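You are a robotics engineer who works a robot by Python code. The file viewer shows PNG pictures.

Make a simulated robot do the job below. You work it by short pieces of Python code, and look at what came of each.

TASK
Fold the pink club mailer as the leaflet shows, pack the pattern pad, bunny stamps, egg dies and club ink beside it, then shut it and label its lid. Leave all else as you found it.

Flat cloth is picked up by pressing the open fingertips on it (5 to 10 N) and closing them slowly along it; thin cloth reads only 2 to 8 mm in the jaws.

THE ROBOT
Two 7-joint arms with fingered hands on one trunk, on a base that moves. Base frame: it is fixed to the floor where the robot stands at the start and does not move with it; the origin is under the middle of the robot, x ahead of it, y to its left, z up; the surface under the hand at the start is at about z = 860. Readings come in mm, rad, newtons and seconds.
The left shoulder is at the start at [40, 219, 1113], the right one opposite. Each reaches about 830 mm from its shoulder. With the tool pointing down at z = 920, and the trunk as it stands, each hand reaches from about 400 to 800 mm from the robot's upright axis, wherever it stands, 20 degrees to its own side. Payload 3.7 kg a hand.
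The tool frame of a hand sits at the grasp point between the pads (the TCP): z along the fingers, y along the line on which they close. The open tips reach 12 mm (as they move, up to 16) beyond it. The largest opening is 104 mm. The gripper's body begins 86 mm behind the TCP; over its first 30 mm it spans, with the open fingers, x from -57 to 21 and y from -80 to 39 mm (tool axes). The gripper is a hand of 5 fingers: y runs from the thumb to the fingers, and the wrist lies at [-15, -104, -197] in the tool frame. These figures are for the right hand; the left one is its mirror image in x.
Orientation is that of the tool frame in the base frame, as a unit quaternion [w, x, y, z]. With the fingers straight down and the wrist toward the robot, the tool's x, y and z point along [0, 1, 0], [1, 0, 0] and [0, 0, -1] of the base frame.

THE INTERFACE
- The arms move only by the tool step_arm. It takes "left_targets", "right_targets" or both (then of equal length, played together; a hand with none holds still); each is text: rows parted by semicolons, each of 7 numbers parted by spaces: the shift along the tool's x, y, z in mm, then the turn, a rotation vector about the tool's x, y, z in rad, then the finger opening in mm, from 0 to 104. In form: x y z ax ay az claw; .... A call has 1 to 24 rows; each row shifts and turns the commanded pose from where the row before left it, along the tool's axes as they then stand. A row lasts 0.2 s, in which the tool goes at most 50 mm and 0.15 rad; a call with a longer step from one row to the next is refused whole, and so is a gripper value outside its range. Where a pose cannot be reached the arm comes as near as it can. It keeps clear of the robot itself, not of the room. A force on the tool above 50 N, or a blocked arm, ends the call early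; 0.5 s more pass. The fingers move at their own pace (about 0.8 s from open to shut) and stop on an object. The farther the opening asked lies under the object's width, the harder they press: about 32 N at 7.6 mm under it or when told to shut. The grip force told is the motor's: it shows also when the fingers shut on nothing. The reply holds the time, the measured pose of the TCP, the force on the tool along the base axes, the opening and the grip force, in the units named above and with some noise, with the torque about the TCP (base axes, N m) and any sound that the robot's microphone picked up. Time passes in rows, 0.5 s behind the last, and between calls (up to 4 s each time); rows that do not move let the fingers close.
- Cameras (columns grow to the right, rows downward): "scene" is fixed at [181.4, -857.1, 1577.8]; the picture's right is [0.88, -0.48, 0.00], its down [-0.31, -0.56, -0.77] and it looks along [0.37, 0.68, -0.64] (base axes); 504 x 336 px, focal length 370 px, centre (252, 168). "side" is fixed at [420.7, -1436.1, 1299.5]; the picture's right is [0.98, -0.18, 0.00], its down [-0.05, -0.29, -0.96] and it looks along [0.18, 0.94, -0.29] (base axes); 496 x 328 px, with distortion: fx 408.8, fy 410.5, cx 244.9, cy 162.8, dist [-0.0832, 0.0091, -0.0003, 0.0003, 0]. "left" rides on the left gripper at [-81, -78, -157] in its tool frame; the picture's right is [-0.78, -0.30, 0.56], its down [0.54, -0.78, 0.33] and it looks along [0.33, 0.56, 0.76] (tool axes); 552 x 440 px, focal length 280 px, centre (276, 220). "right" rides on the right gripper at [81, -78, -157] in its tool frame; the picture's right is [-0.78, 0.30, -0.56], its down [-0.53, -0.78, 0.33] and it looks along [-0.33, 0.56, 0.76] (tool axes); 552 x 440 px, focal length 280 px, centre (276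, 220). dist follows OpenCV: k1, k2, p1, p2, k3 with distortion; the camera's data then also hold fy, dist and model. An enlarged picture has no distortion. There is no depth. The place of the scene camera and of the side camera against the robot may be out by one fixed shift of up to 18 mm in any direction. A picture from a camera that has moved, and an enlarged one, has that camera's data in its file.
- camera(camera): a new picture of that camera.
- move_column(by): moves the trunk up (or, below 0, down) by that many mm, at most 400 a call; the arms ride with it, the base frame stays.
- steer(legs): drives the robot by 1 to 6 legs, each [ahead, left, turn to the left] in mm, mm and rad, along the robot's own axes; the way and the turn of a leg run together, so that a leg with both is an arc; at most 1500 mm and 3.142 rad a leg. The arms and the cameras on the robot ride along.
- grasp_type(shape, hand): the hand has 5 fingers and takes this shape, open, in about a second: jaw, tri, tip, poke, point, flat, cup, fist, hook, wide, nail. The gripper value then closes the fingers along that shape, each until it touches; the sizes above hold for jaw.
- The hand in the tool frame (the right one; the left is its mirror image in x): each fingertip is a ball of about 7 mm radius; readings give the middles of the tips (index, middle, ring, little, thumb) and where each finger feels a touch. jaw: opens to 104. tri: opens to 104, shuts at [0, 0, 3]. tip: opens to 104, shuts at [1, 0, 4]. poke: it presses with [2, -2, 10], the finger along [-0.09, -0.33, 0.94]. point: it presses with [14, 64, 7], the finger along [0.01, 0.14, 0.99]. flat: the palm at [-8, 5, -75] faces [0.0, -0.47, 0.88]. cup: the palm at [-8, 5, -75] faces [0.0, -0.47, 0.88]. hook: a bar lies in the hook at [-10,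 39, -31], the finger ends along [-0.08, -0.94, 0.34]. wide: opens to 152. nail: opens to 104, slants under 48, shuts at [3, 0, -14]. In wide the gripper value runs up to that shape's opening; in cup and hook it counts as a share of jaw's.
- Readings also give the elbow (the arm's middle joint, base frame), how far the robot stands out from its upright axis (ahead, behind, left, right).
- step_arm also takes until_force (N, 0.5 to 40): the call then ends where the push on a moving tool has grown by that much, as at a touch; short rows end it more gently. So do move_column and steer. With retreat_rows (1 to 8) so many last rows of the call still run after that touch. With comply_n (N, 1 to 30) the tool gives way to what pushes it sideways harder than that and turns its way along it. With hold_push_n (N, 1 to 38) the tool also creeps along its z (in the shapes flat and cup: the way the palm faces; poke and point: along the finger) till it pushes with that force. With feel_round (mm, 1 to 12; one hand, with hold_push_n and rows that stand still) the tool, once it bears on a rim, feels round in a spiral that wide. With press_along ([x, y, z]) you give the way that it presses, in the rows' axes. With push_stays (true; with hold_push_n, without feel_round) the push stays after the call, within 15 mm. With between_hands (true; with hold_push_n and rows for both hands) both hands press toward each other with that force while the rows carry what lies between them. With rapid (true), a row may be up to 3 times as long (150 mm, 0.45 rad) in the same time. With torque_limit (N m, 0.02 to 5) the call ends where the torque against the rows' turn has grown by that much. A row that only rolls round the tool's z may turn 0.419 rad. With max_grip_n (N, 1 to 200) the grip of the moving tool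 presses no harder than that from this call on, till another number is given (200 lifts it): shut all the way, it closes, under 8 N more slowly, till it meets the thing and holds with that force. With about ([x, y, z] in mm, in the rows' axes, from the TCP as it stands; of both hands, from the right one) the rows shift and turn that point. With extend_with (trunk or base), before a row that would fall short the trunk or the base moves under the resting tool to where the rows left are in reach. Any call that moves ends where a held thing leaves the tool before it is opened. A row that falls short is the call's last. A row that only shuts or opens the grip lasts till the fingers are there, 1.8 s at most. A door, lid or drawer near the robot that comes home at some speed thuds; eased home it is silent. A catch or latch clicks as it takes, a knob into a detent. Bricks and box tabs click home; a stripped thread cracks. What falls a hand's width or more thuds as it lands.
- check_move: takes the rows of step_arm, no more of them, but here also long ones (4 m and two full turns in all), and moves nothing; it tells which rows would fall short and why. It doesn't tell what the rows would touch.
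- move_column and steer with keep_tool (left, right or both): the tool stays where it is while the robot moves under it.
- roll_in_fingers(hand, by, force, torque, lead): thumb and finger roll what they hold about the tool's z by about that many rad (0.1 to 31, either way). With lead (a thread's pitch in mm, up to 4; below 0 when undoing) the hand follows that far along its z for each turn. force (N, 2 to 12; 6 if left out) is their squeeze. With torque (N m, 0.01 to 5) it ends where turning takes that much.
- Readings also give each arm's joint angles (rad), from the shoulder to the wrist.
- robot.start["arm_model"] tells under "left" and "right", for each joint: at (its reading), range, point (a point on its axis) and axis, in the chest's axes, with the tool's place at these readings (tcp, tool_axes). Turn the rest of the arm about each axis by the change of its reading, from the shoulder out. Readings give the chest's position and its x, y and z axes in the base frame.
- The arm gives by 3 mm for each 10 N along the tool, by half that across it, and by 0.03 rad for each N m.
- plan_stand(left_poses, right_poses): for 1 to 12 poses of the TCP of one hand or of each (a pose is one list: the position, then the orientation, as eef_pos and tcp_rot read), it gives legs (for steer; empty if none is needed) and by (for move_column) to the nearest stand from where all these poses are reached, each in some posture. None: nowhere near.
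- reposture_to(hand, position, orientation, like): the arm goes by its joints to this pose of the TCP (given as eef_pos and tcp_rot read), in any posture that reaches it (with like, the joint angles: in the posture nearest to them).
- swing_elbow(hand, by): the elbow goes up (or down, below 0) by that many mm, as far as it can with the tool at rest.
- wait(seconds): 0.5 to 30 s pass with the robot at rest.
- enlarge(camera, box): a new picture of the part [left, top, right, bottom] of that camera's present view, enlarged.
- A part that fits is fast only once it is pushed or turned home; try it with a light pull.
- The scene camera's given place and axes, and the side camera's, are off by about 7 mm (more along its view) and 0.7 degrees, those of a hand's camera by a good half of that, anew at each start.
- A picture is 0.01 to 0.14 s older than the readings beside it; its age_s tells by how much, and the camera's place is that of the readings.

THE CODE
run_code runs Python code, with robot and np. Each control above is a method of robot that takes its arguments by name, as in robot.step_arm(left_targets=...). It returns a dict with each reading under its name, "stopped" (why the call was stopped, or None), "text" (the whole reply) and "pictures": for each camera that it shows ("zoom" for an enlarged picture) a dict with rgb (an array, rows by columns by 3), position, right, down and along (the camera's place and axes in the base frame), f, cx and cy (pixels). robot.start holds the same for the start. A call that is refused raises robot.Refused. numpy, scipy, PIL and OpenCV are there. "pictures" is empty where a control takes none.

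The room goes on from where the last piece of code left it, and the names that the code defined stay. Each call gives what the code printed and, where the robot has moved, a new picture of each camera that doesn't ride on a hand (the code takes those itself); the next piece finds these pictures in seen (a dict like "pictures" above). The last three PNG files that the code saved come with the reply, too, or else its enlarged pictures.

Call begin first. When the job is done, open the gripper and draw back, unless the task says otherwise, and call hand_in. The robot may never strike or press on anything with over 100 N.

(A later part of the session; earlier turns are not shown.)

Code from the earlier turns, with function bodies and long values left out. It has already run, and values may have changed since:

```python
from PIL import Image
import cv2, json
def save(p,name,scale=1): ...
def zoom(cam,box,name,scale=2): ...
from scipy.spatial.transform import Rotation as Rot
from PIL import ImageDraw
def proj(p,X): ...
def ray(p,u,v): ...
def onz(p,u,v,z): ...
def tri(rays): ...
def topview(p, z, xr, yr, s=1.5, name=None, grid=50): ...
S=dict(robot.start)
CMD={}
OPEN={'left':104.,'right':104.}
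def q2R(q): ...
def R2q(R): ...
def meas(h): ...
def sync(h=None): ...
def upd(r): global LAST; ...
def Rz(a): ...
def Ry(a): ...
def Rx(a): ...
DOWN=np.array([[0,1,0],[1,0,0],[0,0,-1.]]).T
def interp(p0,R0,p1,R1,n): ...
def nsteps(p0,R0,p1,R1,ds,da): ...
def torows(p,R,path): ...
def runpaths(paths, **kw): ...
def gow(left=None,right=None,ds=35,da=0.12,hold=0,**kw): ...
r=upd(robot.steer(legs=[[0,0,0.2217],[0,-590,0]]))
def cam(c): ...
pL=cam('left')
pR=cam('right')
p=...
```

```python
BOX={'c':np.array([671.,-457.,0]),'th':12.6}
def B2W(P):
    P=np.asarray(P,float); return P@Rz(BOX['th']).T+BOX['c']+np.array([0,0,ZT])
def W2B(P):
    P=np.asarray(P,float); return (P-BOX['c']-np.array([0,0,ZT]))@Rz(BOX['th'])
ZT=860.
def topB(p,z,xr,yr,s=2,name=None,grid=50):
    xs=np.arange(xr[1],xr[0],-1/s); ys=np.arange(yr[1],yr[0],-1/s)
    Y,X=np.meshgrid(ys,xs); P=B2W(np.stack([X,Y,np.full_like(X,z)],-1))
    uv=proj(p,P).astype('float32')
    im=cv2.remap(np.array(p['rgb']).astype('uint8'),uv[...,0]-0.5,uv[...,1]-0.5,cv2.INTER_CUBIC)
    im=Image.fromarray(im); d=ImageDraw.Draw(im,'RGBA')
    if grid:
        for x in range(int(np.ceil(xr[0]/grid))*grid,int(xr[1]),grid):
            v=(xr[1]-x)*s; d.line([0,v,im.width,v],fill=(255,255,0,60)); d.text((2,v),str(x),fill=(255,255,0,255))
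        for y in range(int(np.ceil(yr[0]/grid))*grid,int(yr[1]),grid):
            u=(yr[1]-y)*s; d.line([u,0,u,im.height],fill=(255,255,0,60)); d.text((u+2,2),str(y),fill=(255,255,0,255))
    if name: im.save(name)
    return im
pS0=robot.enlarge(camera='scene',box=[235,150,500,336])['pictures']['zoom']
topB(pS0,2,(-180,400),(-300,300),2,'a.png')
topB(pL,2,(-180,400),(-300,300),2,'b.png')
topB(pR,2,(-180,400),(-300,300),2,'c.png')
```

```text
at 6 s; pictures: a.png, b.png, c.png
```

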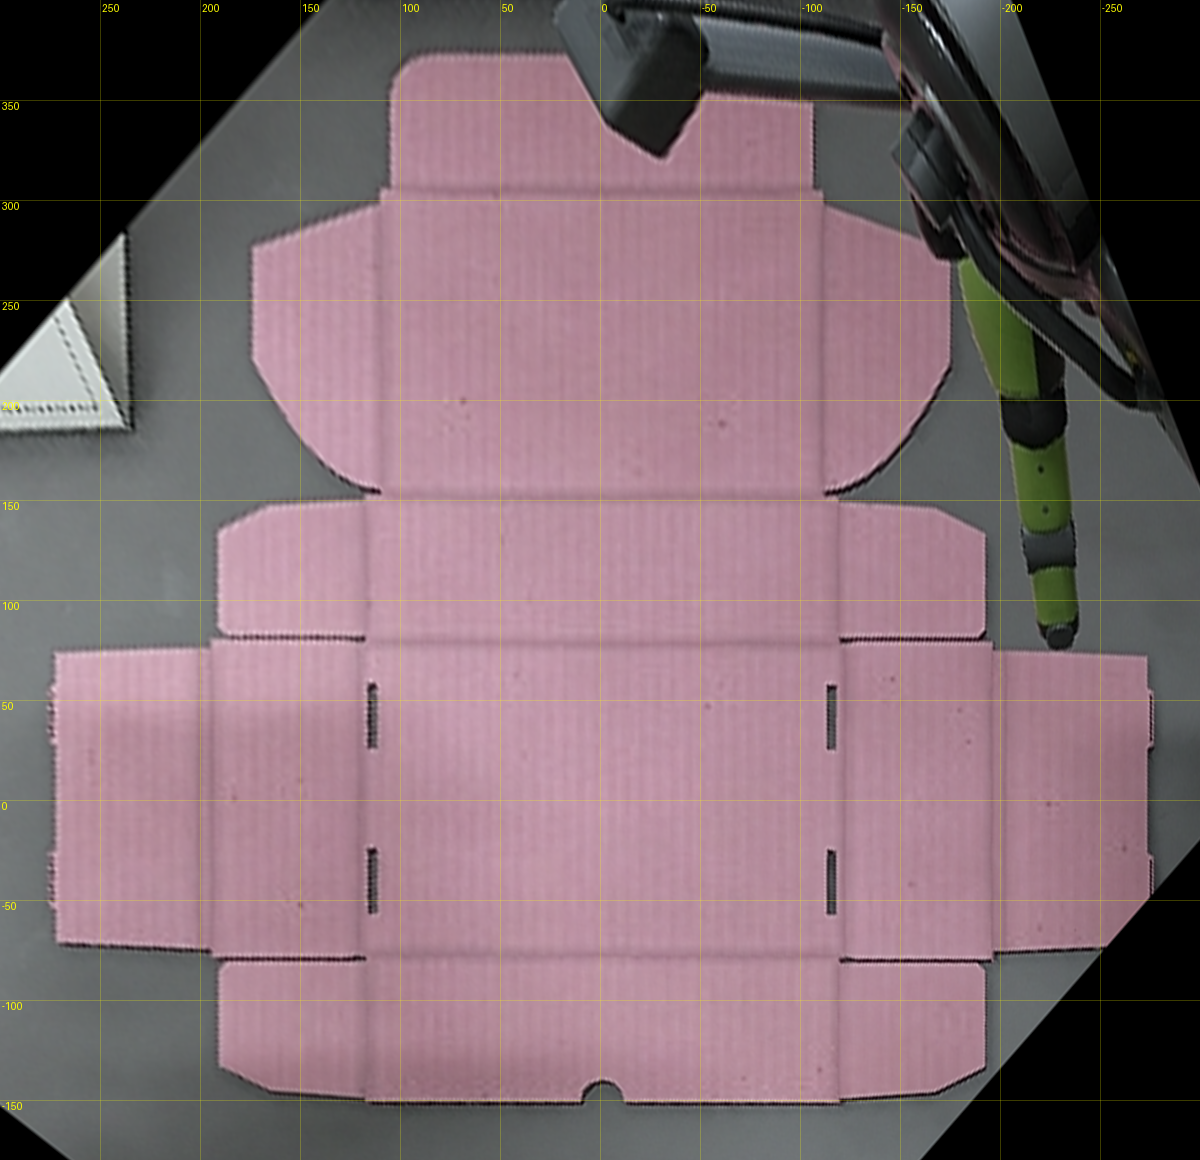

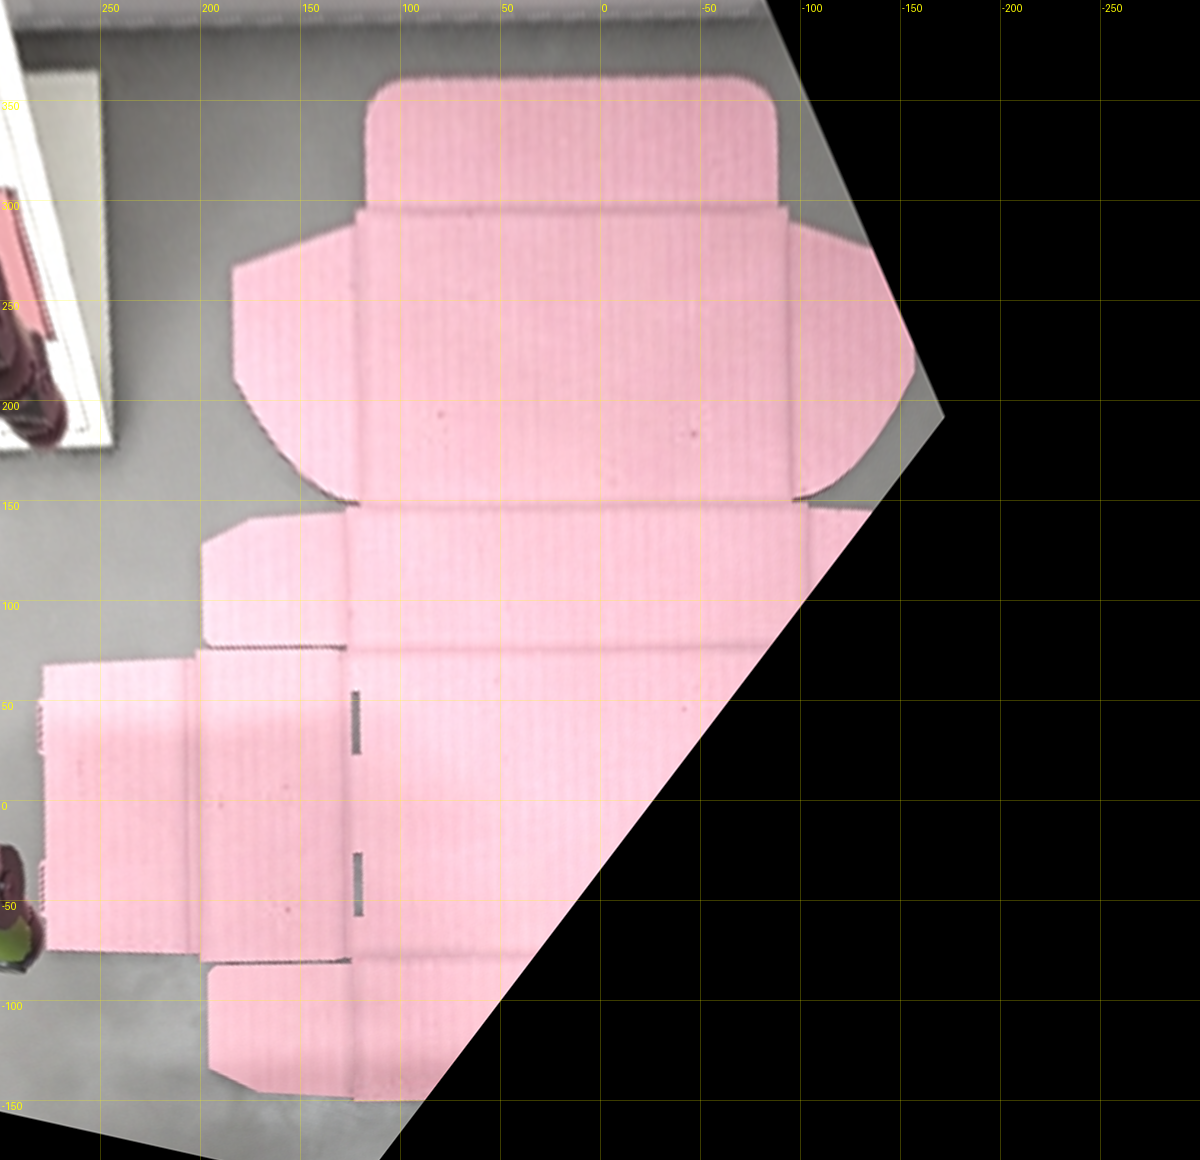

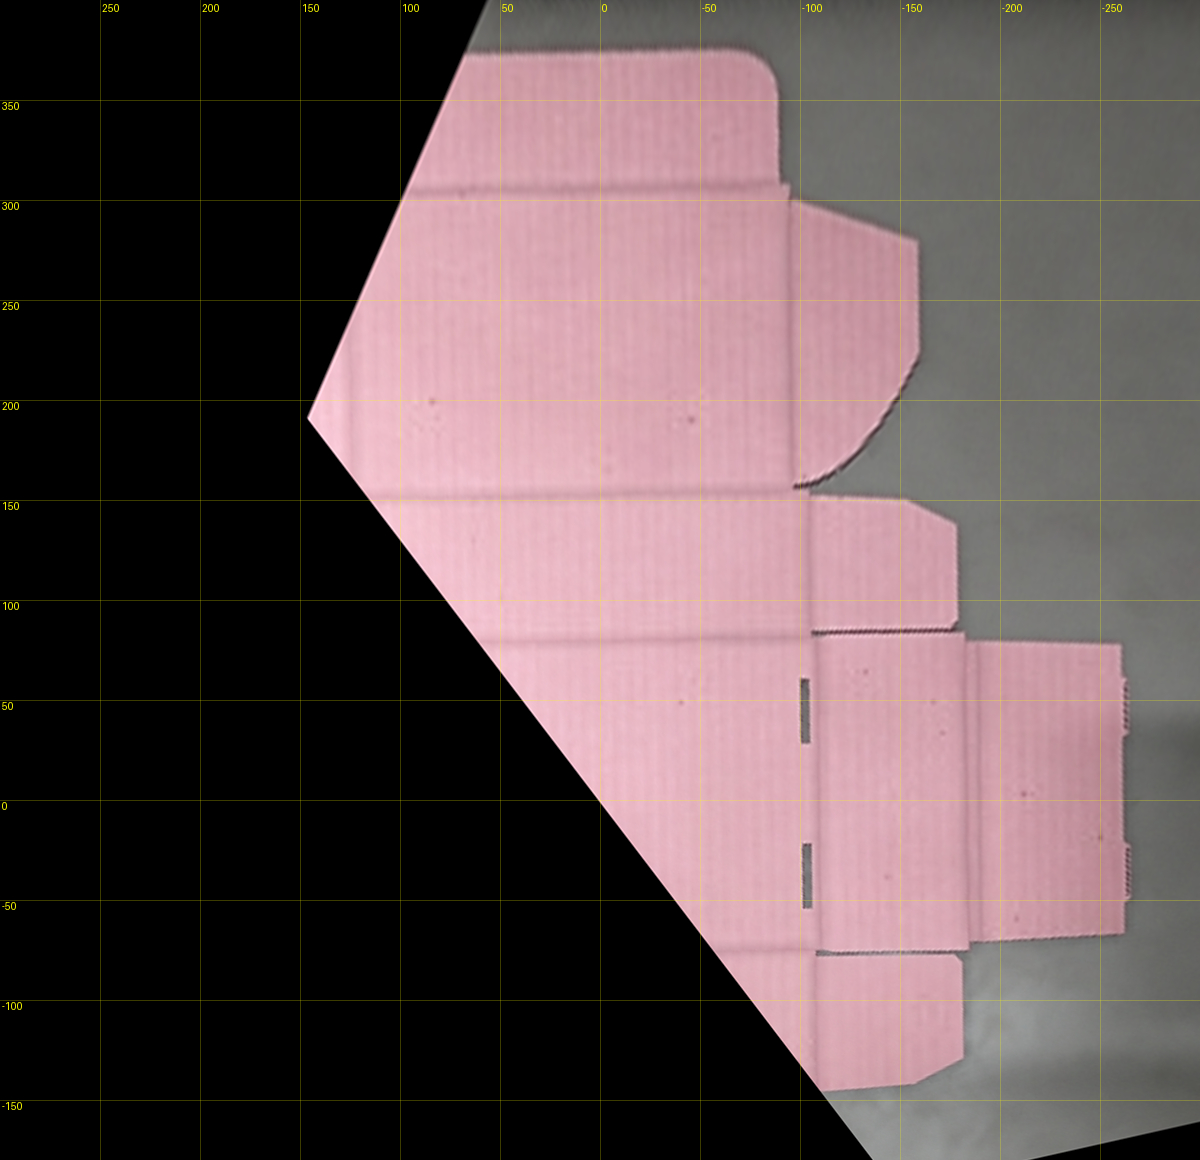

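```python
def ori(yaw=0,pitch=0,roll=0): return Rz(yaw)@Ry(-pitch)@Rx(roll)@DOWN
def toW(t):
    if t is None: return None
    return (B2W(t[0]),Rz(BOX['th'])@t[1])+tuple(t[2:])
def go(left=None,right=None,**kw): return gow(toW(left),toW(right),**kw)
def poseB(h):
    p,R=meas(h); return W2B(p),Rz(BOX['th']).T@R
def cmdB(h):
    p,R=CMD[h]; return W2B(p),Rz(BOX['th']).T@R
def tipsB(h):
    p,R=poseB(h); return np.array(S[h+'_fingertips'])@R.T+p
def rep(hs=('left','right')):
    for h in ([hs] if isinstance(hs,str) else hs):
        p,R=poseB(h); c,Rc=cmdB(h)
        f=Rz(BOX['th']).T@np.array(S[h+'_contact_force'])
        print(h,'tcp',p,'err',p-c,'ang %.1f'%np.degrees(Rot.from_matrix(Rc.T@R).magnitude()),'F',f,'w',S[h+'_gripper_width'],'g',S[h+'_grasp_force'])
    ex=[l for l in LAST['text'].split('\n') if not any(l.startswith(k) for k in ('t:','left_eef','left_tcp','left_contact','left_moment','left_gripper','left_grasp','left_shape','left_fingertips','left_joint','left_elbow','right_eef','right_tcp','right_contact','right_moment','right_gripper','right_grasp','right_shape','right_fingertips','right_joint','right_elbow','trunk travel','robot x','stands out','chest ','left joints allow','right joints allow'))]
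    if ex: print('  >>',' | '.join(ex))
views=[('left',pL,meas('left')),('right',pR,meas('right'))]
def grab(h):
    upd(robot.wait(seconds=0.5)); p=cam(h); views.append((h,p,meas(h))); return p
for (l,r_) in [(([-60,170,130],ori(-20,0,0)),([-60,-170,130],ori(20,0,0))),
               (([-40,150,200],ori(20,-15,0)),([-40,-150,200],ori(-20,-15,0))),
               (([40,140,180],ori(-50,0,0)),([40,-140,180],ori(50,0,0))),
               (([20,150,130],ori(0,-10,20)),([20,-150,130],ori(0,-10,-20)))]:
    go(left=l,right=r_); rep(); grab('left'); grab('right')
im=Image.new('RGB',(552*4,440*2))
for i,(h,p,m) in enumerate(views[2:]): im.paste(Image.fromarray(p['rgb']),(552*(i//2),440*(i%2)))
im.save('a.png')
```

```text
left tcp [-60.8 166.8 131.3] err [-0.8 -3.2  1.3] ang 0.4 F [0.  0.2 0.4] w 103.6 g 0.1
right tcp [ -61.  -171.2  131.5] err [-1.  -1.2  1.5] ang 0.1 F [-0.1 -1.3 -0.4] w 103.8 g 0.1
left tcp [-39.2 148.5 201.5] err [ 0.8 -1.5  1.5] ang 0.3 F [-0.5  0.2  0. ] w 103.6 g 0.0
right tcp [ -41.1 -151.9  201.7] err [-1.1 -1.9  1.7] ang 0.4 F [-0.6  0.5 -0.1] w 103.8 g 0.0
left tcp [ 33.2 139.7 182.8] err [-6.8 -0.3  2.8] ang 6.5 F [-0.5  0.5 -1.8] w 103.6 g 0.1
right tcp [  23.4 -142.5  183.5] err [-16.6  -2.5   3.5] ang 13.6 F [ 0.3  0.2 -0.2] w 103.8 g 0.0
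  >> right hand out of reach, approached as far as the arm can: row 10 (row 10: joint 7 at its end (1 is at the shoulder); short by 7.0 mm and 0.105 rad)
left tcp [ 11.6 147.6 133.6] err [-8.4 -2.4  3.6] ang 6.4 F [-0.4  0.6 -0.4] w 103.6 g 0.1
right tcp [   0.7 -149.9  135.3] err [-19.3   0.1   5.3] ang 14.0 F [ 0.3 -0.4 -0.7] w 103.8 g 0.0
at 18 s; pictures: scene, side
```

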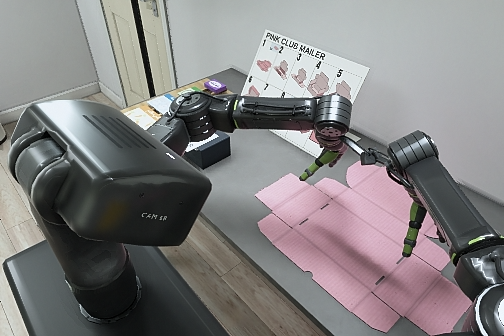

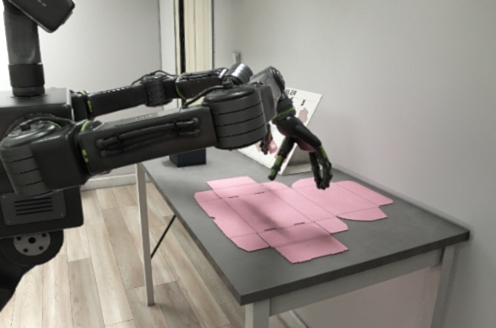

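```python
def runpaths(paths,**kw):
    n=len(next(iter(paths.values()))); r=None
    for i in range(0,n,24):
        args={h+'_targets':torows(*CMD[h],pp[i:i+24]) for h,pp in paths.items()}
        r=upd(robot.step_arm(**args,**kw))
        for h,pp in paths.items():
            e=pp[i:i+24][-1]; CMD[h]=(e[0].copy(),e[1].copy()); OPEN[h]=e[2]
        short='out of reach' in r['text'] or 'short by' in r['text']
        if r['stopped'] or short:
            print('STOPPED:',r['stopped'],[l for l in r['text'].split('\n') if 'reach' in l or 'short' in l])
            for h in paths: sync(h)
            r['bad']=True
            return r
        if 'hold_push_n' in kw or 'comply_n' in kw:
            for h in paths: sync(h)
    r['bad']=False
    return r
sync()
im=Image.new('RGB',(552*4,440*2))
for i,(h,p,m) in enumerate(views[2:]): im.paste(Image.fromarray(p['rgb']),(552*(i//2),440*(i%2)))
im.resize((1380,550)).save('a.png')
print(S['left_joint angles'],S['right_joint angles'])
```

```text
[1.684, 0.377, -1.464, 1.401, 1.091, -1.78, 0.892] [1.798, 0.393, -1.634, 1.396, -1.895, 1.758, -2.128]
at 18 s; pictures: a.png
```

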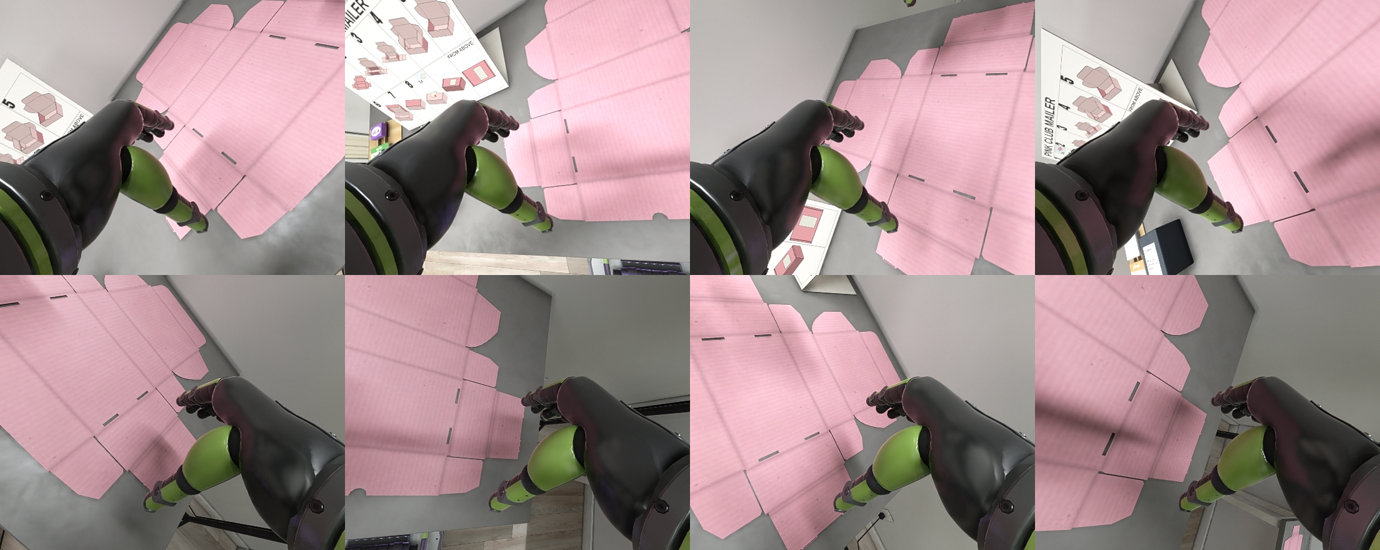

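```python
from scipy.optimize import least_squares
from scipy.ndimage import map_coordinates
def segs(m):
    pin,xi,pe,pf,pd,pt,ptw,d1,d2=m; out=[]
    for s in (1,-1):
        out+= [((-22,s*pin),(22,s*pin),(0,s)),((86,s*pe),(128,s*pe),(0,s)),((-86,s*pe),(-128,s*pe),(0,s)),
               ((-pf,s*18),(-pf,s*112),(-1,0)),((228,s*pd),(272,s*pd),(0,s)),((pt,s*5),(pt,s*82),(1,0)),((314,s*ptw),(348,s*ptw),(0,s)),
               ((xi+1.3,s*208),(xi-1.3,s*266),(1,0)),((-xi-1.3,s*208),(-xi+1.3,s*266),(-1,0)),((d1,s*118),(d2,s*168),(1,0))]
    return out
m0=np.array([272.5,74.3,192,151,175,373,106,295.5,279.5])
def pinkness(p):
    a=np.array(p['rgb']).astype(float); return a[...,0]-a[...,1], a.mean(-1)
def corrected(p,x):
    # x: shift (camera axes) and rotation (camera axes)
    Rc=np.stack([p['right'],p['down'],p['along']],1); Rn=Rc@Rot.from_rotvec(x[3:6]).as_matrix()
    q=dict(p); q['position']=np.array(p['position'])+Rc@x[:3]; q['right'],q['down'],q['along']=Rn.T; return q
def findedges(p,pose,m,z,win=14):
    c=np.array([pose[0],pose[1],z]); R=Rz(pose[2]); pk,gr=pinkness(p); H,W=pk.shape; out=[]
    for k,(a,b,n) in enumerate(segs(m)):
        a=np.array(a);b=np.array(b);n=np.array(n)
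        for t in np.linspace(0,1,6):
            ts=np.arange(-win,win,0.25); P=a+(b-a)*t+ts[:,None]*n
            Pw=np.c_[P,np.zeros(len(P))]@R.T+c
            if ((Pw-p['position'])@p['along']).min()<30: continue
            uv=proj(p,Pw)
            if uv.min()<3 or uv[:,0].max()>W-3 or uv[:,1].max()>H-3: continue
            f=map_coordinates(pk,[uv[:,1]-.5,uv[:,0]-.5],order=1); g=map_coordinates(gr,[uv[:,1]-.5,uv[:,0]-.5],order=1)
            hi=np.median(f[:12]); lo=np.median(f[-12:])
            if hi<25 or abs(lo)>10 or np.median(g[-12:])<75: continue
            i=np.where(f>(hi+lo)/2)[0].max()
            if i>len(f)-6 or (f[:i]<(hi+lo)/2).sum()>4: continue
            out.append((k,t,uv[i]*.5+uv[i+1]*.5))
    return out
allv=[(h,p) for h,p,m in views]+[('scene',pS0),('scene',robot.start['pictures']['scene'])]
idx={'left':13,'right':19,'scene':25}
x=np.r_[671,-450,12.6,862,m0,np.zeros(18)]; x[25]=0
def resid(x,obs):
    c=np.array([x[0],x[1],x[3]]); R=Rz(x[2]); sg=segs(x[4:13]); out=[]
    for (h,p),ob in zip(allv,obs):
        q=corrected(p,x[idx[h]:idx[h]+6])
        for k,t,uv in ob:
            P=((onz(q,uv[0],uv[1],x[3])-c)@R)[:2]; a,b,n=map(np.array,sg[k]); d=(b-a)/np.linalg.norm(b-a); nn=np.array([-d[1],d[0]])
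            out.append((P-a)@nn/0.8)
    pri=np.r_[x[13:16]/3,x[16:19]/0.006,x[19:22]/3,x[22:25]/0.006,x[25:28]/12,x[28:31]/0.012,(x[3]-862)/3]
    return np.r_[out,pri*2]
for it in range(3):
    obs=[findedges(corrected(p,x[idx[h]:idx[h]+6]),x[:3],x[4:13],x[3],win=[17,8,6][it]) for h,p in allv]
    sol=least_squares(resid,x,args=(obs,),loss='soft_l1',x_scale=np.r_[np.ones(13),np.tile([1,1,1,.003,.003,.003],3)]); x=sol.x
    print([len(o) for o in obs],'rms',np.sqrt(np.mean((sol.fun[:-19]*.8)**2)))
print(x[:13]); 
for h in idx: print(h,x[idx[h]:idx[h]+3],np.round(np.degrees(x[idx[h]+3:idx[h]+6]),2).tolist())
```

```text
[57, 56, 31, 57, 39, 50, 37, 64, 43, 42, 97, 103] rms 1.5275348961074702
[67, 57, 53, 59, 38, 50, 54, 71, 44, 42, 102, 103] rms 0.3922934267704732
[63, 57, 59, 58, 37, 50, 55, 71, 45, 42, 98, 97] rms 0.3484859774279225
[ 667.3 -444.6   13.4  863.8  272.2   73.6  191.4  150.9  174.   369.9  105.4  293.5  275.8]
left [-7.   5.6 -5.3] [0.33, -0.01, -0.36]
right [-0.6  0.5 -0.3] [-0.05, -0.25, 0.0]
scene [ 1.3 -9.1  6. ] [-0.26, -0.76, -0.49]
at 18 s; pictures: none, as the robot has not moved
```

```python
CAL={h:x[idx[h]:idx[h]+6].copy() for h in idx}; CAL['side']=np.zeros(6)
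MODEL=x[4:13].copy()
BOX['c']=np.array([x[0],x[1],0]); BOX['th']=x[2]; ZT=861.
def cam(c): return corrected(robot.camera(camera=c)['pictures'][c],CAL[c])
def zc(c,box): return corrected(robot.enlarge(camera=c,box=[int(b) for b in box])['pictures']['zoom'],CAL[c])
def draw(p,name=None,scale=2,pts=None,lines=None,tips=True):
    im=Image.fromarray(np.array(p['rgb']).astype('uint8')); im=im.resize((int(im.width*scale),int(im.height*scale)),Image.LANCZOS); d=ImageDraw.Draw(im)
    if tips:
        for h in ('left','right'):
            for T in B2W(tipsB(h)):
                z=(T-p['position'])@p['along']
                if z>20:
                    u,v=proj(p,T)*scale; r=7*p['f']/z*scale; d.ellipse([u-r,v-r,u+r,v+r],outline=(255,255,0))
    for P in (pts if pts is not None else []):
        u,v=proj(p,B2W(P))*scale; d.ellipse([u-3,v-3,u+3,v+3],outline=(0,0,255))
    for L in (lines or []):
        W=B2W(np.array(L))
        if ((W-p['position'])@p['along']).min()<10: continue
        d.line([tuple(t) for t in proj(p,W)*scale],fill=(0,80,255),width=1)
    if name: im.save(name)
    return im
draw(cam('left'),'a.png'); draw(cam('right'),'b.png'); draw(zc('scene',[280,110,490,270]),'c.png')
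```

```text
at 18 s; pictures: a.png, b.png, c.png
```

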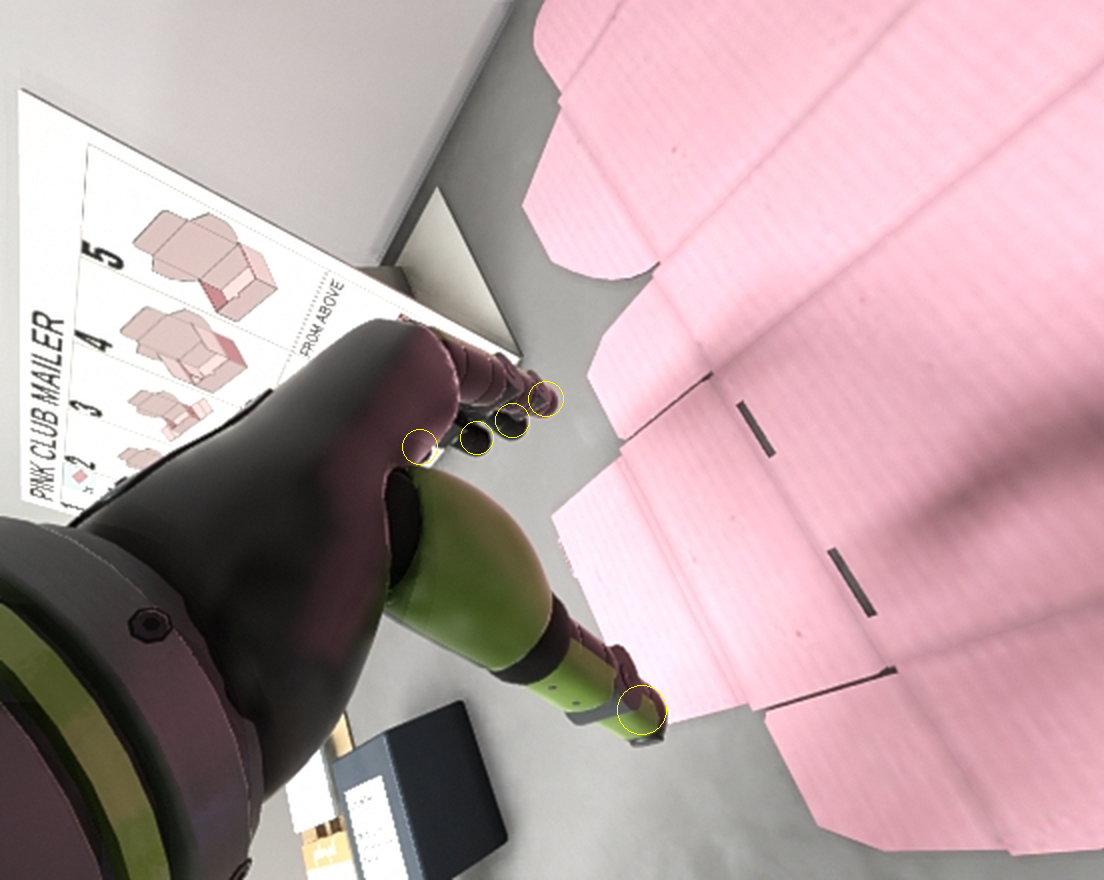

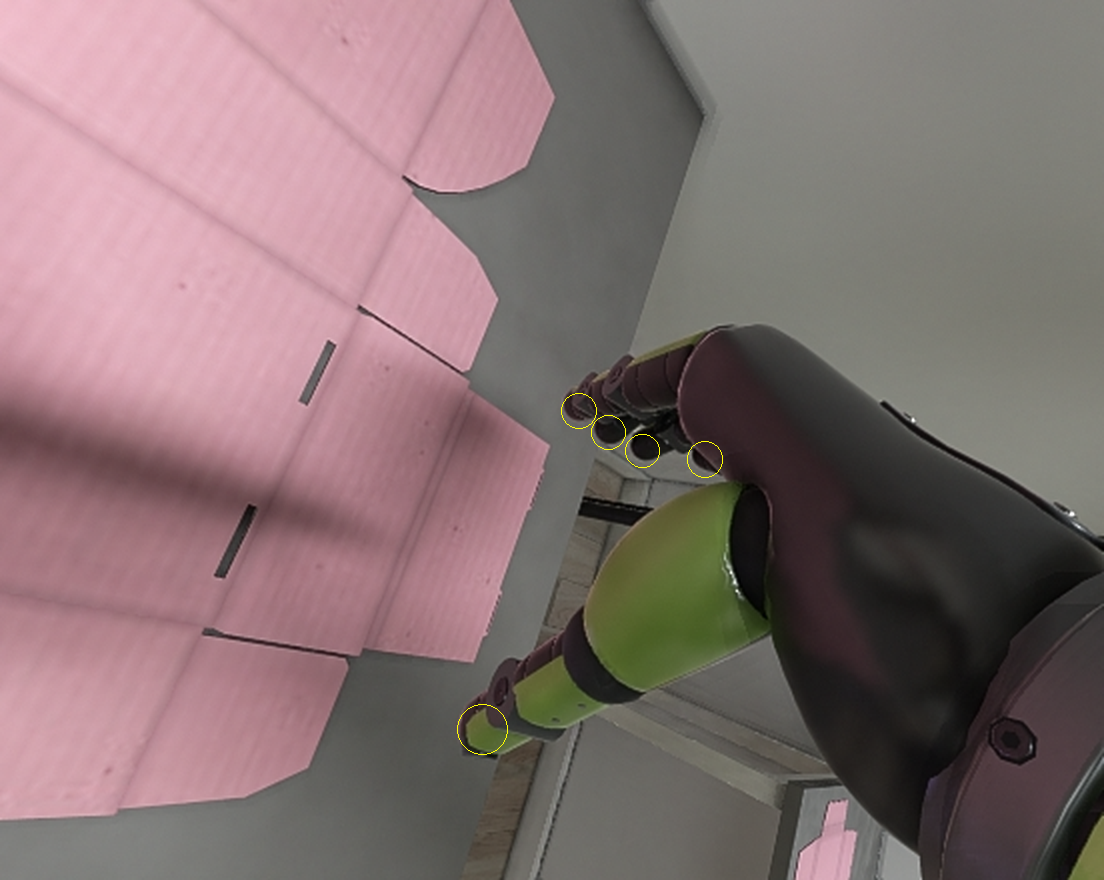

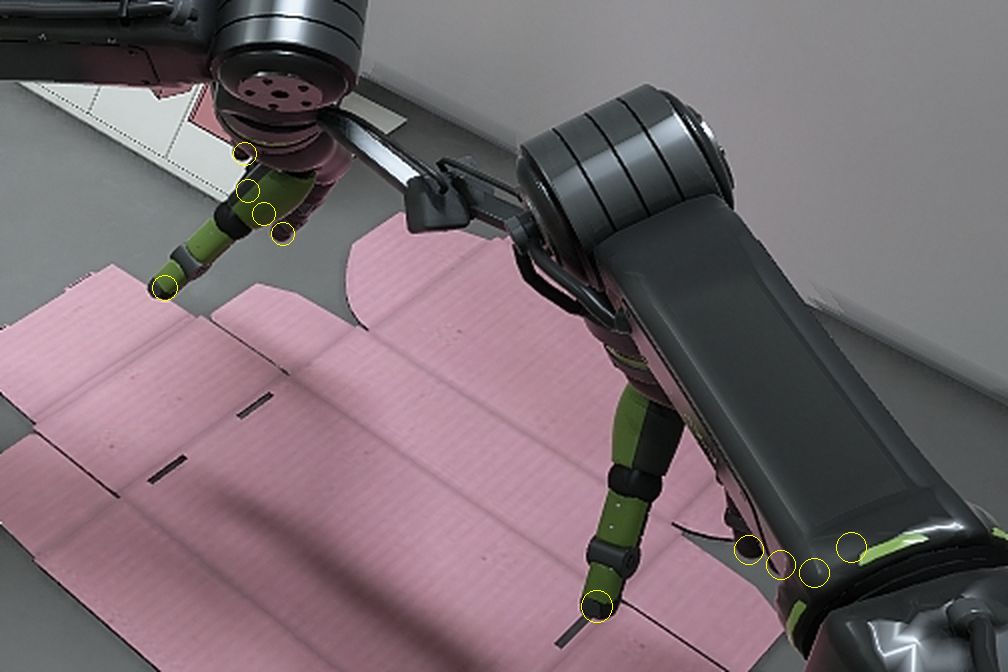

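```python
go(left=([-90,230,220],ori(0,0,0)),right=([-90,-230,220],ori(0,0,0))); rep()
go(right=([0,-230,330],ori(0,60,0))); rep(); print(S['right_joint angles'])
j=np.array(S['right_joint angles']); like=j.copy(); like[4]+=np.pi; like[5]*=-1; like[6]+=np.pi; print(np.round(like,2).tolist())
try:
    r=upd(robot.reposture_to(hand='right',position=list(map(float,CMD['right'][0])),orientation=R2q(CMD['right'][1]),like=[float(a) for a in like])); sync('right'); rep(); print(S['right_joint angles'])
except robot.Refused as e: print('ref',e)
```

```text
left tcp [-90.6 229.8 220.4] err [-0.6 -0.2  0.4] ang 0.4 F [-0.4 -0.1  0.4] w 103.6 g 0.0
right tcp [ -90.4 -230.1  218.3] err [-0.4 -0.1 -1.7] ang 0.4 F [-0.8 -0.7  0.4] w 103.8 g 0.1
STOPPED: None ['right hand out of reach, approached as far as the arm can: row 9 (row 9: joint 5 at its end (1 is at the shoulder); short by 7.0 mm and 0.052 rad)']
left tcp [-90.2 231.5 220.8] err [-0.2  1.5  0.8] ang 0.5 F [-0.9  0.  -0.1] w 103.6 g 0.0
right tcp [  -3.6 -228.8  324.4] err [0. 0. 0.] ang 0.0 F [ 0.1 -0.  -0.1] w 103.8 g 0.0
  >> right hand out of reach, approached as far as the arm can: row 9 (row 9: joint 5 at its end (1 is at the shoulder); short by 7.0 mm and 0.052 rad)
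[1.414, 1.061, -1.033, 2.231, -2.869, 1.173, -1.932]
[1.41, 1.06, -1.03, 2.23, 0.27, -1.17, 1.21]
left tcp [-90.5 231.5 220.8] err [-0.5  1.5  0.8] ang 0.0 F [-0.3 -0.4 -0.2] w 103.6 g 0.0
right tcp [  -2.9 -229.8  323.6] err [0. 0. 0.] ang 0.0 F [0.1 0.1 0.2] w 103.9 g 0.0
[1.552, 1.094, -1.227, 2.239, 0.239, -1.159, 1.325]
at 28 s; pictures: scene, side
```

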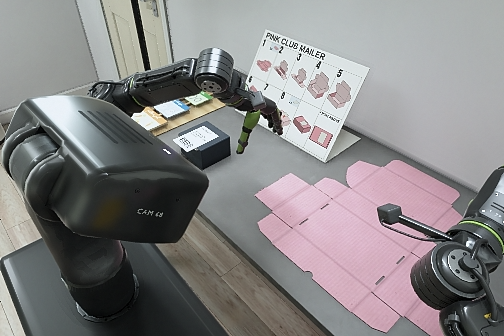

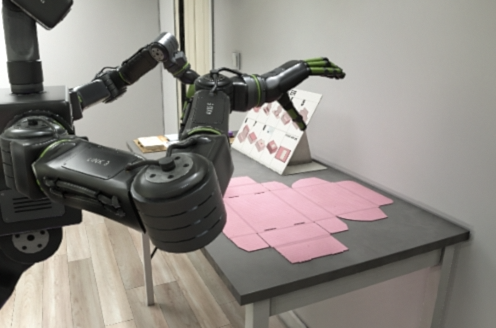

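```python
go(right=([70,-200,130],ori(0,0,0))); rep('right'); print(S['right_joint angles'])
def around(c,P,half):
    p0=dict(robot.start['pictures'][c]); p0=corrected(p0,CAL[c]); u,v=proj(p0,B2W(P)); z=(B2W(P)-p0['position'])@p0['along']; r=half*p0['f']/z
    H,W=p0['rgb'].shape[:2]
    return zc(c,[max(0,u-1.5*r),max(0,v-r),min(W,u+1.5*r),min(H,v+r)])
def planeview(p,O,e1,e2,r1,r2,s=2,grid=20):
    # O,e1,e2 in world; e1 to right, e2 down
    a=np.arange(r1[0],r1[1],1/s); b=np.arange(r2[0],r2[1],1/s); A,Bq=np.meshgrid(a,b)
    P=O+A[...,None]*e1+Bq[...,None]*e2; uv=proj(p,P).astype('float32')
    im=Image.fromarray(cv2.remap(np.array(p['rgb']).astype('uint8'),uv[...,0]-.5,uv[...,1]-.5,cv2.INTER_CUBIC)); d=ImageDraw.Draw(im,'RGBA')
    for t in range(int(np.ceil(r1[0]/grid))*grid,int(r1[1]),grid):
        u=(t-r1[0])*s; d.line([u,0,u,im.height],fill=(255,255,0,50)); d.text((u+1,1),str(t),fill=(255,255,0,255))
    for t in range(int(np.ceil(r2[0]/grid))*grid,int(r2[1]),grid):
        v=(t-r2[0])*s; d.line([0,v,im.width,v],fill=(255,255,0,50)); d.text((1,v),str(t),fill=(255,255,0,255))
    return im
def shape(h,s):
    r=upd(robot.grasp_type(shape=s,hand=h)); OPEN[h]=152. if s=='wide' else 104.; return r
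def grip(h,o,n=1,**kw):
    return runpaths({h:[(CMD[h][0],CMD[h][1],o)]*n},**kw)
def sheet(ims,cols,name):
    w=max(i.width for i in ims);hh=max(i.height for i in ims); rows=-(-len(ims)//cols)
    im=Image.new('RGB',(w*cols,hh*rows))
    for k,i in enumerate(ims): im.paste(i,(w*(k%cols),hh*(k//cols)))
    if im.width>1400: im=im.resize((1400,int(im.height*1400/im.width)),Image.LANCZOS)
    if im.height>1200: im=im.resize((int(im.width*1200/im.height),1200),Image.LANCZOS)
    im.save(name)
ims=[];ims2=[];TIPS={}
for s,o in [('jaw',104),('jaw',0),('nail',104),('nail',40),('nail',0),('point',None),('poke',None),('flat',None),('hook',None)]:
    if S['right_shape']!=s: shape('right',s)
    if o is not None: grip('right',o,2)
    TIPS[(s,o)]=S['right_fingertips']; print(s,o,S['right_fingertips'],S['right_gripper_width'])
    p=around('side',poseB('right')[0]+[0,0,60],110); P,R=meas('right')
    im=planeview(p,P,R[:,1],R[:,2],(-110,130),(-150,40),1.9); ImageDraw.Draw(im).text((30,20),f'{s} {o}',fill=(255,0,0)); ims.append(im)
    ims2.append(draw(cam('right'),scale=0.8))
sheet(ims,3,'a.png'); sheet(ims2,3,'b.png')
```

```text
right tcp [  69.8 -199.   130.6] err [-0.2  1.   0.6] ang 0.5 F [ 0.3  0.3 -0.9] w 103.9 g 0.0
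[1.585, 0.649, -1.347, 1.436, 1.1, -1.332, 0.768]
jaw 104 [[5.1, 58.2, 3.0], [-11.3, 58.9, 3.9], [-28.5, 60.0, 0.6], [-42.9, 56.8, -19.7], [-0.1, -58.9, 2.3]] 103.9
jaw 0 [[7.2, 2.9, 4.1], [-13.4, 0.7, 2.0], [-27.9, 3.8, -0.8], [-43.0, 6.1, -11.7], [-1.5, 1.5, 0.7]] 0.2
nail 104 [[1.6, 58.5, 2.6], [-8.7, -3.6, -47.5], [-25.3, -8.9, -54.9], [-35.8, -8.4, -62.0], [-0.2, -59.8, 1.9]] 98.2
nail 40 [[1.1, 26.6, -13.4], [-8.7, -3.6, -47.5], [-25.1, -6.6, -54.5], [-35.8, -8.4, -62.0], [0.9, -27.6, -14.9]] 39.8
nail 0 [[3.8, 3.2, -13.7], [-9.1, -4.1, -48.3], [-25.3, -7.6, -55.7], [-35.8, -8.4, -62.0], [2.2, -6.8, -14.8]] 0.0
point None [[13.9, 66.1, -2.4], [-9.3, -7.5, -52.4], [-25.6, -10.9, -58.0], [-36.7, -9.8, -62.1], [18.3, 32.1, -27.1]] 0.0
poke None [[2.7, 2.9, 3.7], [-8.8, -3.1, -43.4], [-25.0, -7.9, -50.1], [-38.4, -9.8, -55.2], [13.5, -0.3, -37.7]] 0.0
flat None [[9.1, 90.7, -17.4], [-10.4, 103.7, -16.2], [-34.0, 92.1, -18.4], [-55.3, 67.8, -28.4], [43.4, 54.8, -46.1]] 0.0
hook None [[8.1, 35.6, -15.4], [-9.7, 40.3, -8.8], [-27.9, 34.5, -13.8], [-47.2, 24.1, -28.1], [50.0, 48.7, -41.7]] 40.0
at 46 s; pictures: scene, side, a.png, b.png
```

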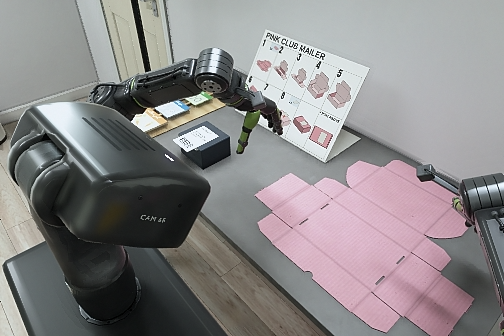

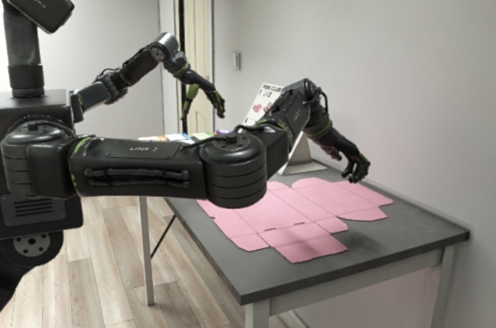

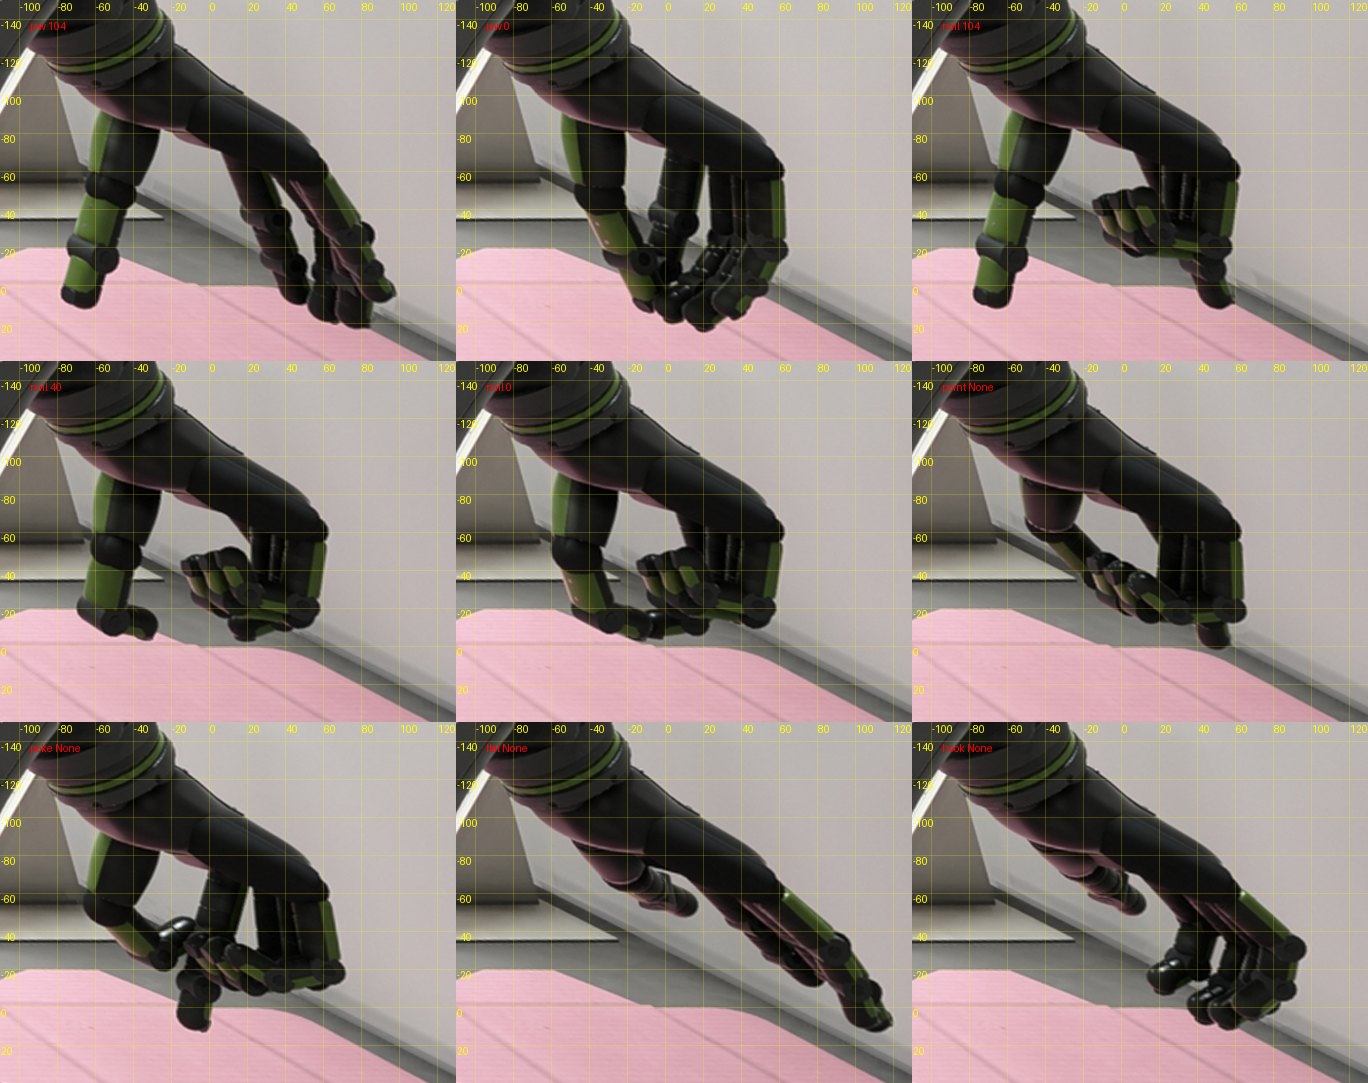

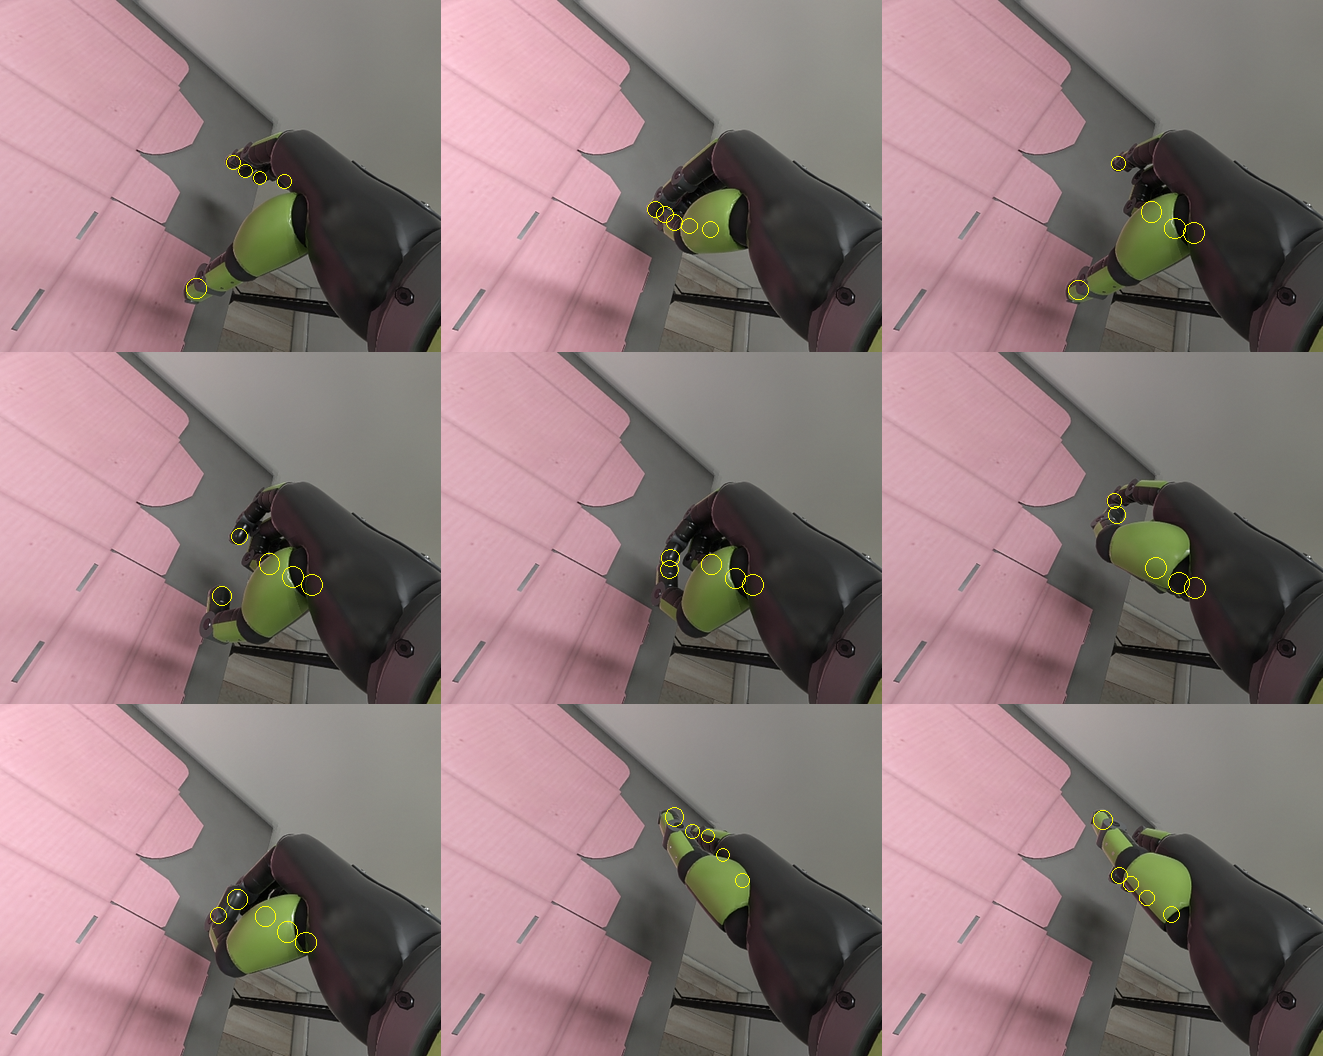

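```python
def dmove(h,d,step=2,**kw):
    p,R=cmdB(h); return go(**{h:(p+np.array(d,float),R)},ds=step,**kw)
def FB(h): return Rz(BOX['th']).T@np.array(S[h+'_contact_force'])
shape('right','nail'); grip('right',40,2)
go(right=([-185,-80,100],ori(0,0,0)))
go(right=([-185,-80,12],ori(0,0,0)),hold=1); rep('right')
dmove('right',[0,0,-26],step=1.2,until_force=3); rep('right'); print(tipsB('right'))
go(left=([10,60,60],ori(-45,0,0),70)); go(left=([10,60,24],ori(-45,0,0),70),hold=1)
dmove('left',[0,0,-18],step=1.2,until_force=3); rep('left'); print(tipsB('left'))
```

```text
right tcp [-182.8  -80.    10. ] err [ 2.2 -0.  -2. ] ang 0.4 F [-0.5  0.3  0.6] w 41.1 g 0.1
STOPPED: stopped in row 20 (right hand): the force on the tool changed by as much as was asked; the commanded pose now lies on the row's line, as far along as the tool got []
right tcp [-184.9  -80.4   -8.1] err [0. 0. 0.] ang 0.0 F [-0.4  0.2  0.5] w 41.1 g 0.1
  >> right_touch: [[0.6, 33.2, -8.6], -, -, -, -] | stopped in row 20 (right hand): the force on the tool changed by as much as was asked; the commanded pose now lies on the row's line, as far along as the tool got
[[-158.   -78.5    6.5]
 [-187.9  -88.5   38.4]
 [-192.1 -105.3   46.6]
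 [-192.8 -115.9   54.4]
 [-213.4  -79.     6.8]]
STOPPED: stopped in row 11 (left hand): the force on the tool changed by as much as was asked; the commanded pose now lies on the row's line, as far along as the tool got []
left tcp [10.  61.7 14. ] err [0. 0. 0.] ang 0.0 F [1.2 0.6 1.9] w 71.6 g 0.0
  >> left_touch: [-, [8.2, 42.4, 12.8], -, -, -] | right_touch: [[4.1, 24.6, -6.8], -, -, -, -] | stopped in row 11 (left hand): the force on the tool changed by as much as was asked; the commanded pose now lies on the row's line, as far along as the tool got
[[ 35.7  28.4  10.8]
 [ 46.9  40.3  10.1]
 [ 59.6  49.7  13.9]
 [ 72.3  59.7  28. ]
 [-20.   91.8  10.9]]
at 63 s; pictures: scene, side
```

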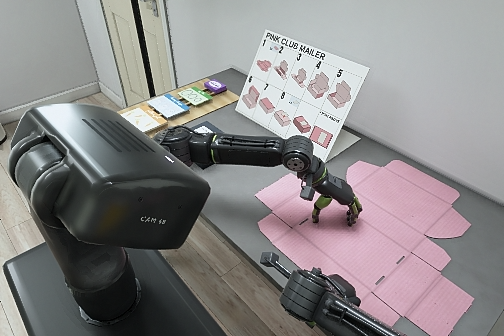

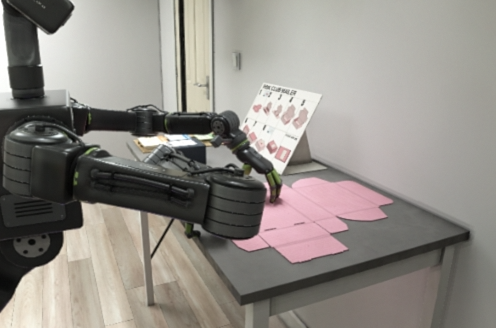

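```python
ZT=860.
dmove('left',[0,0,-3],hold=2); rep('left')
dmove('right',[0,0,12],step=10)
def tipgo(h,loc,P,R,*o): return (np.array(P,float)-R@np.array(loc,float),R)+tuple(o)
TH=np.array(S['right_fingertips'][4]); print(TH)
R=ori(0,7,0)
go(right=tipgo('right',TH,[-168,-70,14],R),hold=1)
dmove('right',[0,0,-12],step=1,until_force=2); rep('right'); print(tipsB('right')[[0,4]])
draw(cam('right'),'a.png')
```

```text
left tcp [10.4 61.2 14.8] err [ 0.4 -0.5  2.8] ang 0.2 F [-1.  -0.3  5.2] w 71.3 g 0.1
  >> left_mean force: [0.69, 0.04, 4.59] | left_touch: [-, [7.7, 41.2, 12.3], -, -, -] | right_mean force: [-0.07, -0.24, 1.56] | right_touch: [[5.4, 24.0, -5.4], -, -, -, -]
[  1.3 -28.4 -15. ]
STOPPED: stopped in row 10 (right hand): the force on the tool changed by as much as was asked; the commanded pose now lies on the row's line, as far along as the tool got []
right tcp [-137.2  -72.3   -3.4] err [0. 0. 0.] ang 0.0 F [-0.1  0.3  0.6] w 41.4 g 0.1
  >> left_touch: [-, [7.8, 44.7, 13.0], -, -, -] | right_touch: [-, -, -, -, [-3.0, -31.1, -6.8]] | stopped in row 10 (right hand): the force on the tool changed by as much as was asked; the commanded pose now lies on the row's line, as far along as the tool got
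[[-112.   -71.3   14.1]
 [-167.2  -70.     8.1]]
at 68 s; pictures: scene, side, a.png
```

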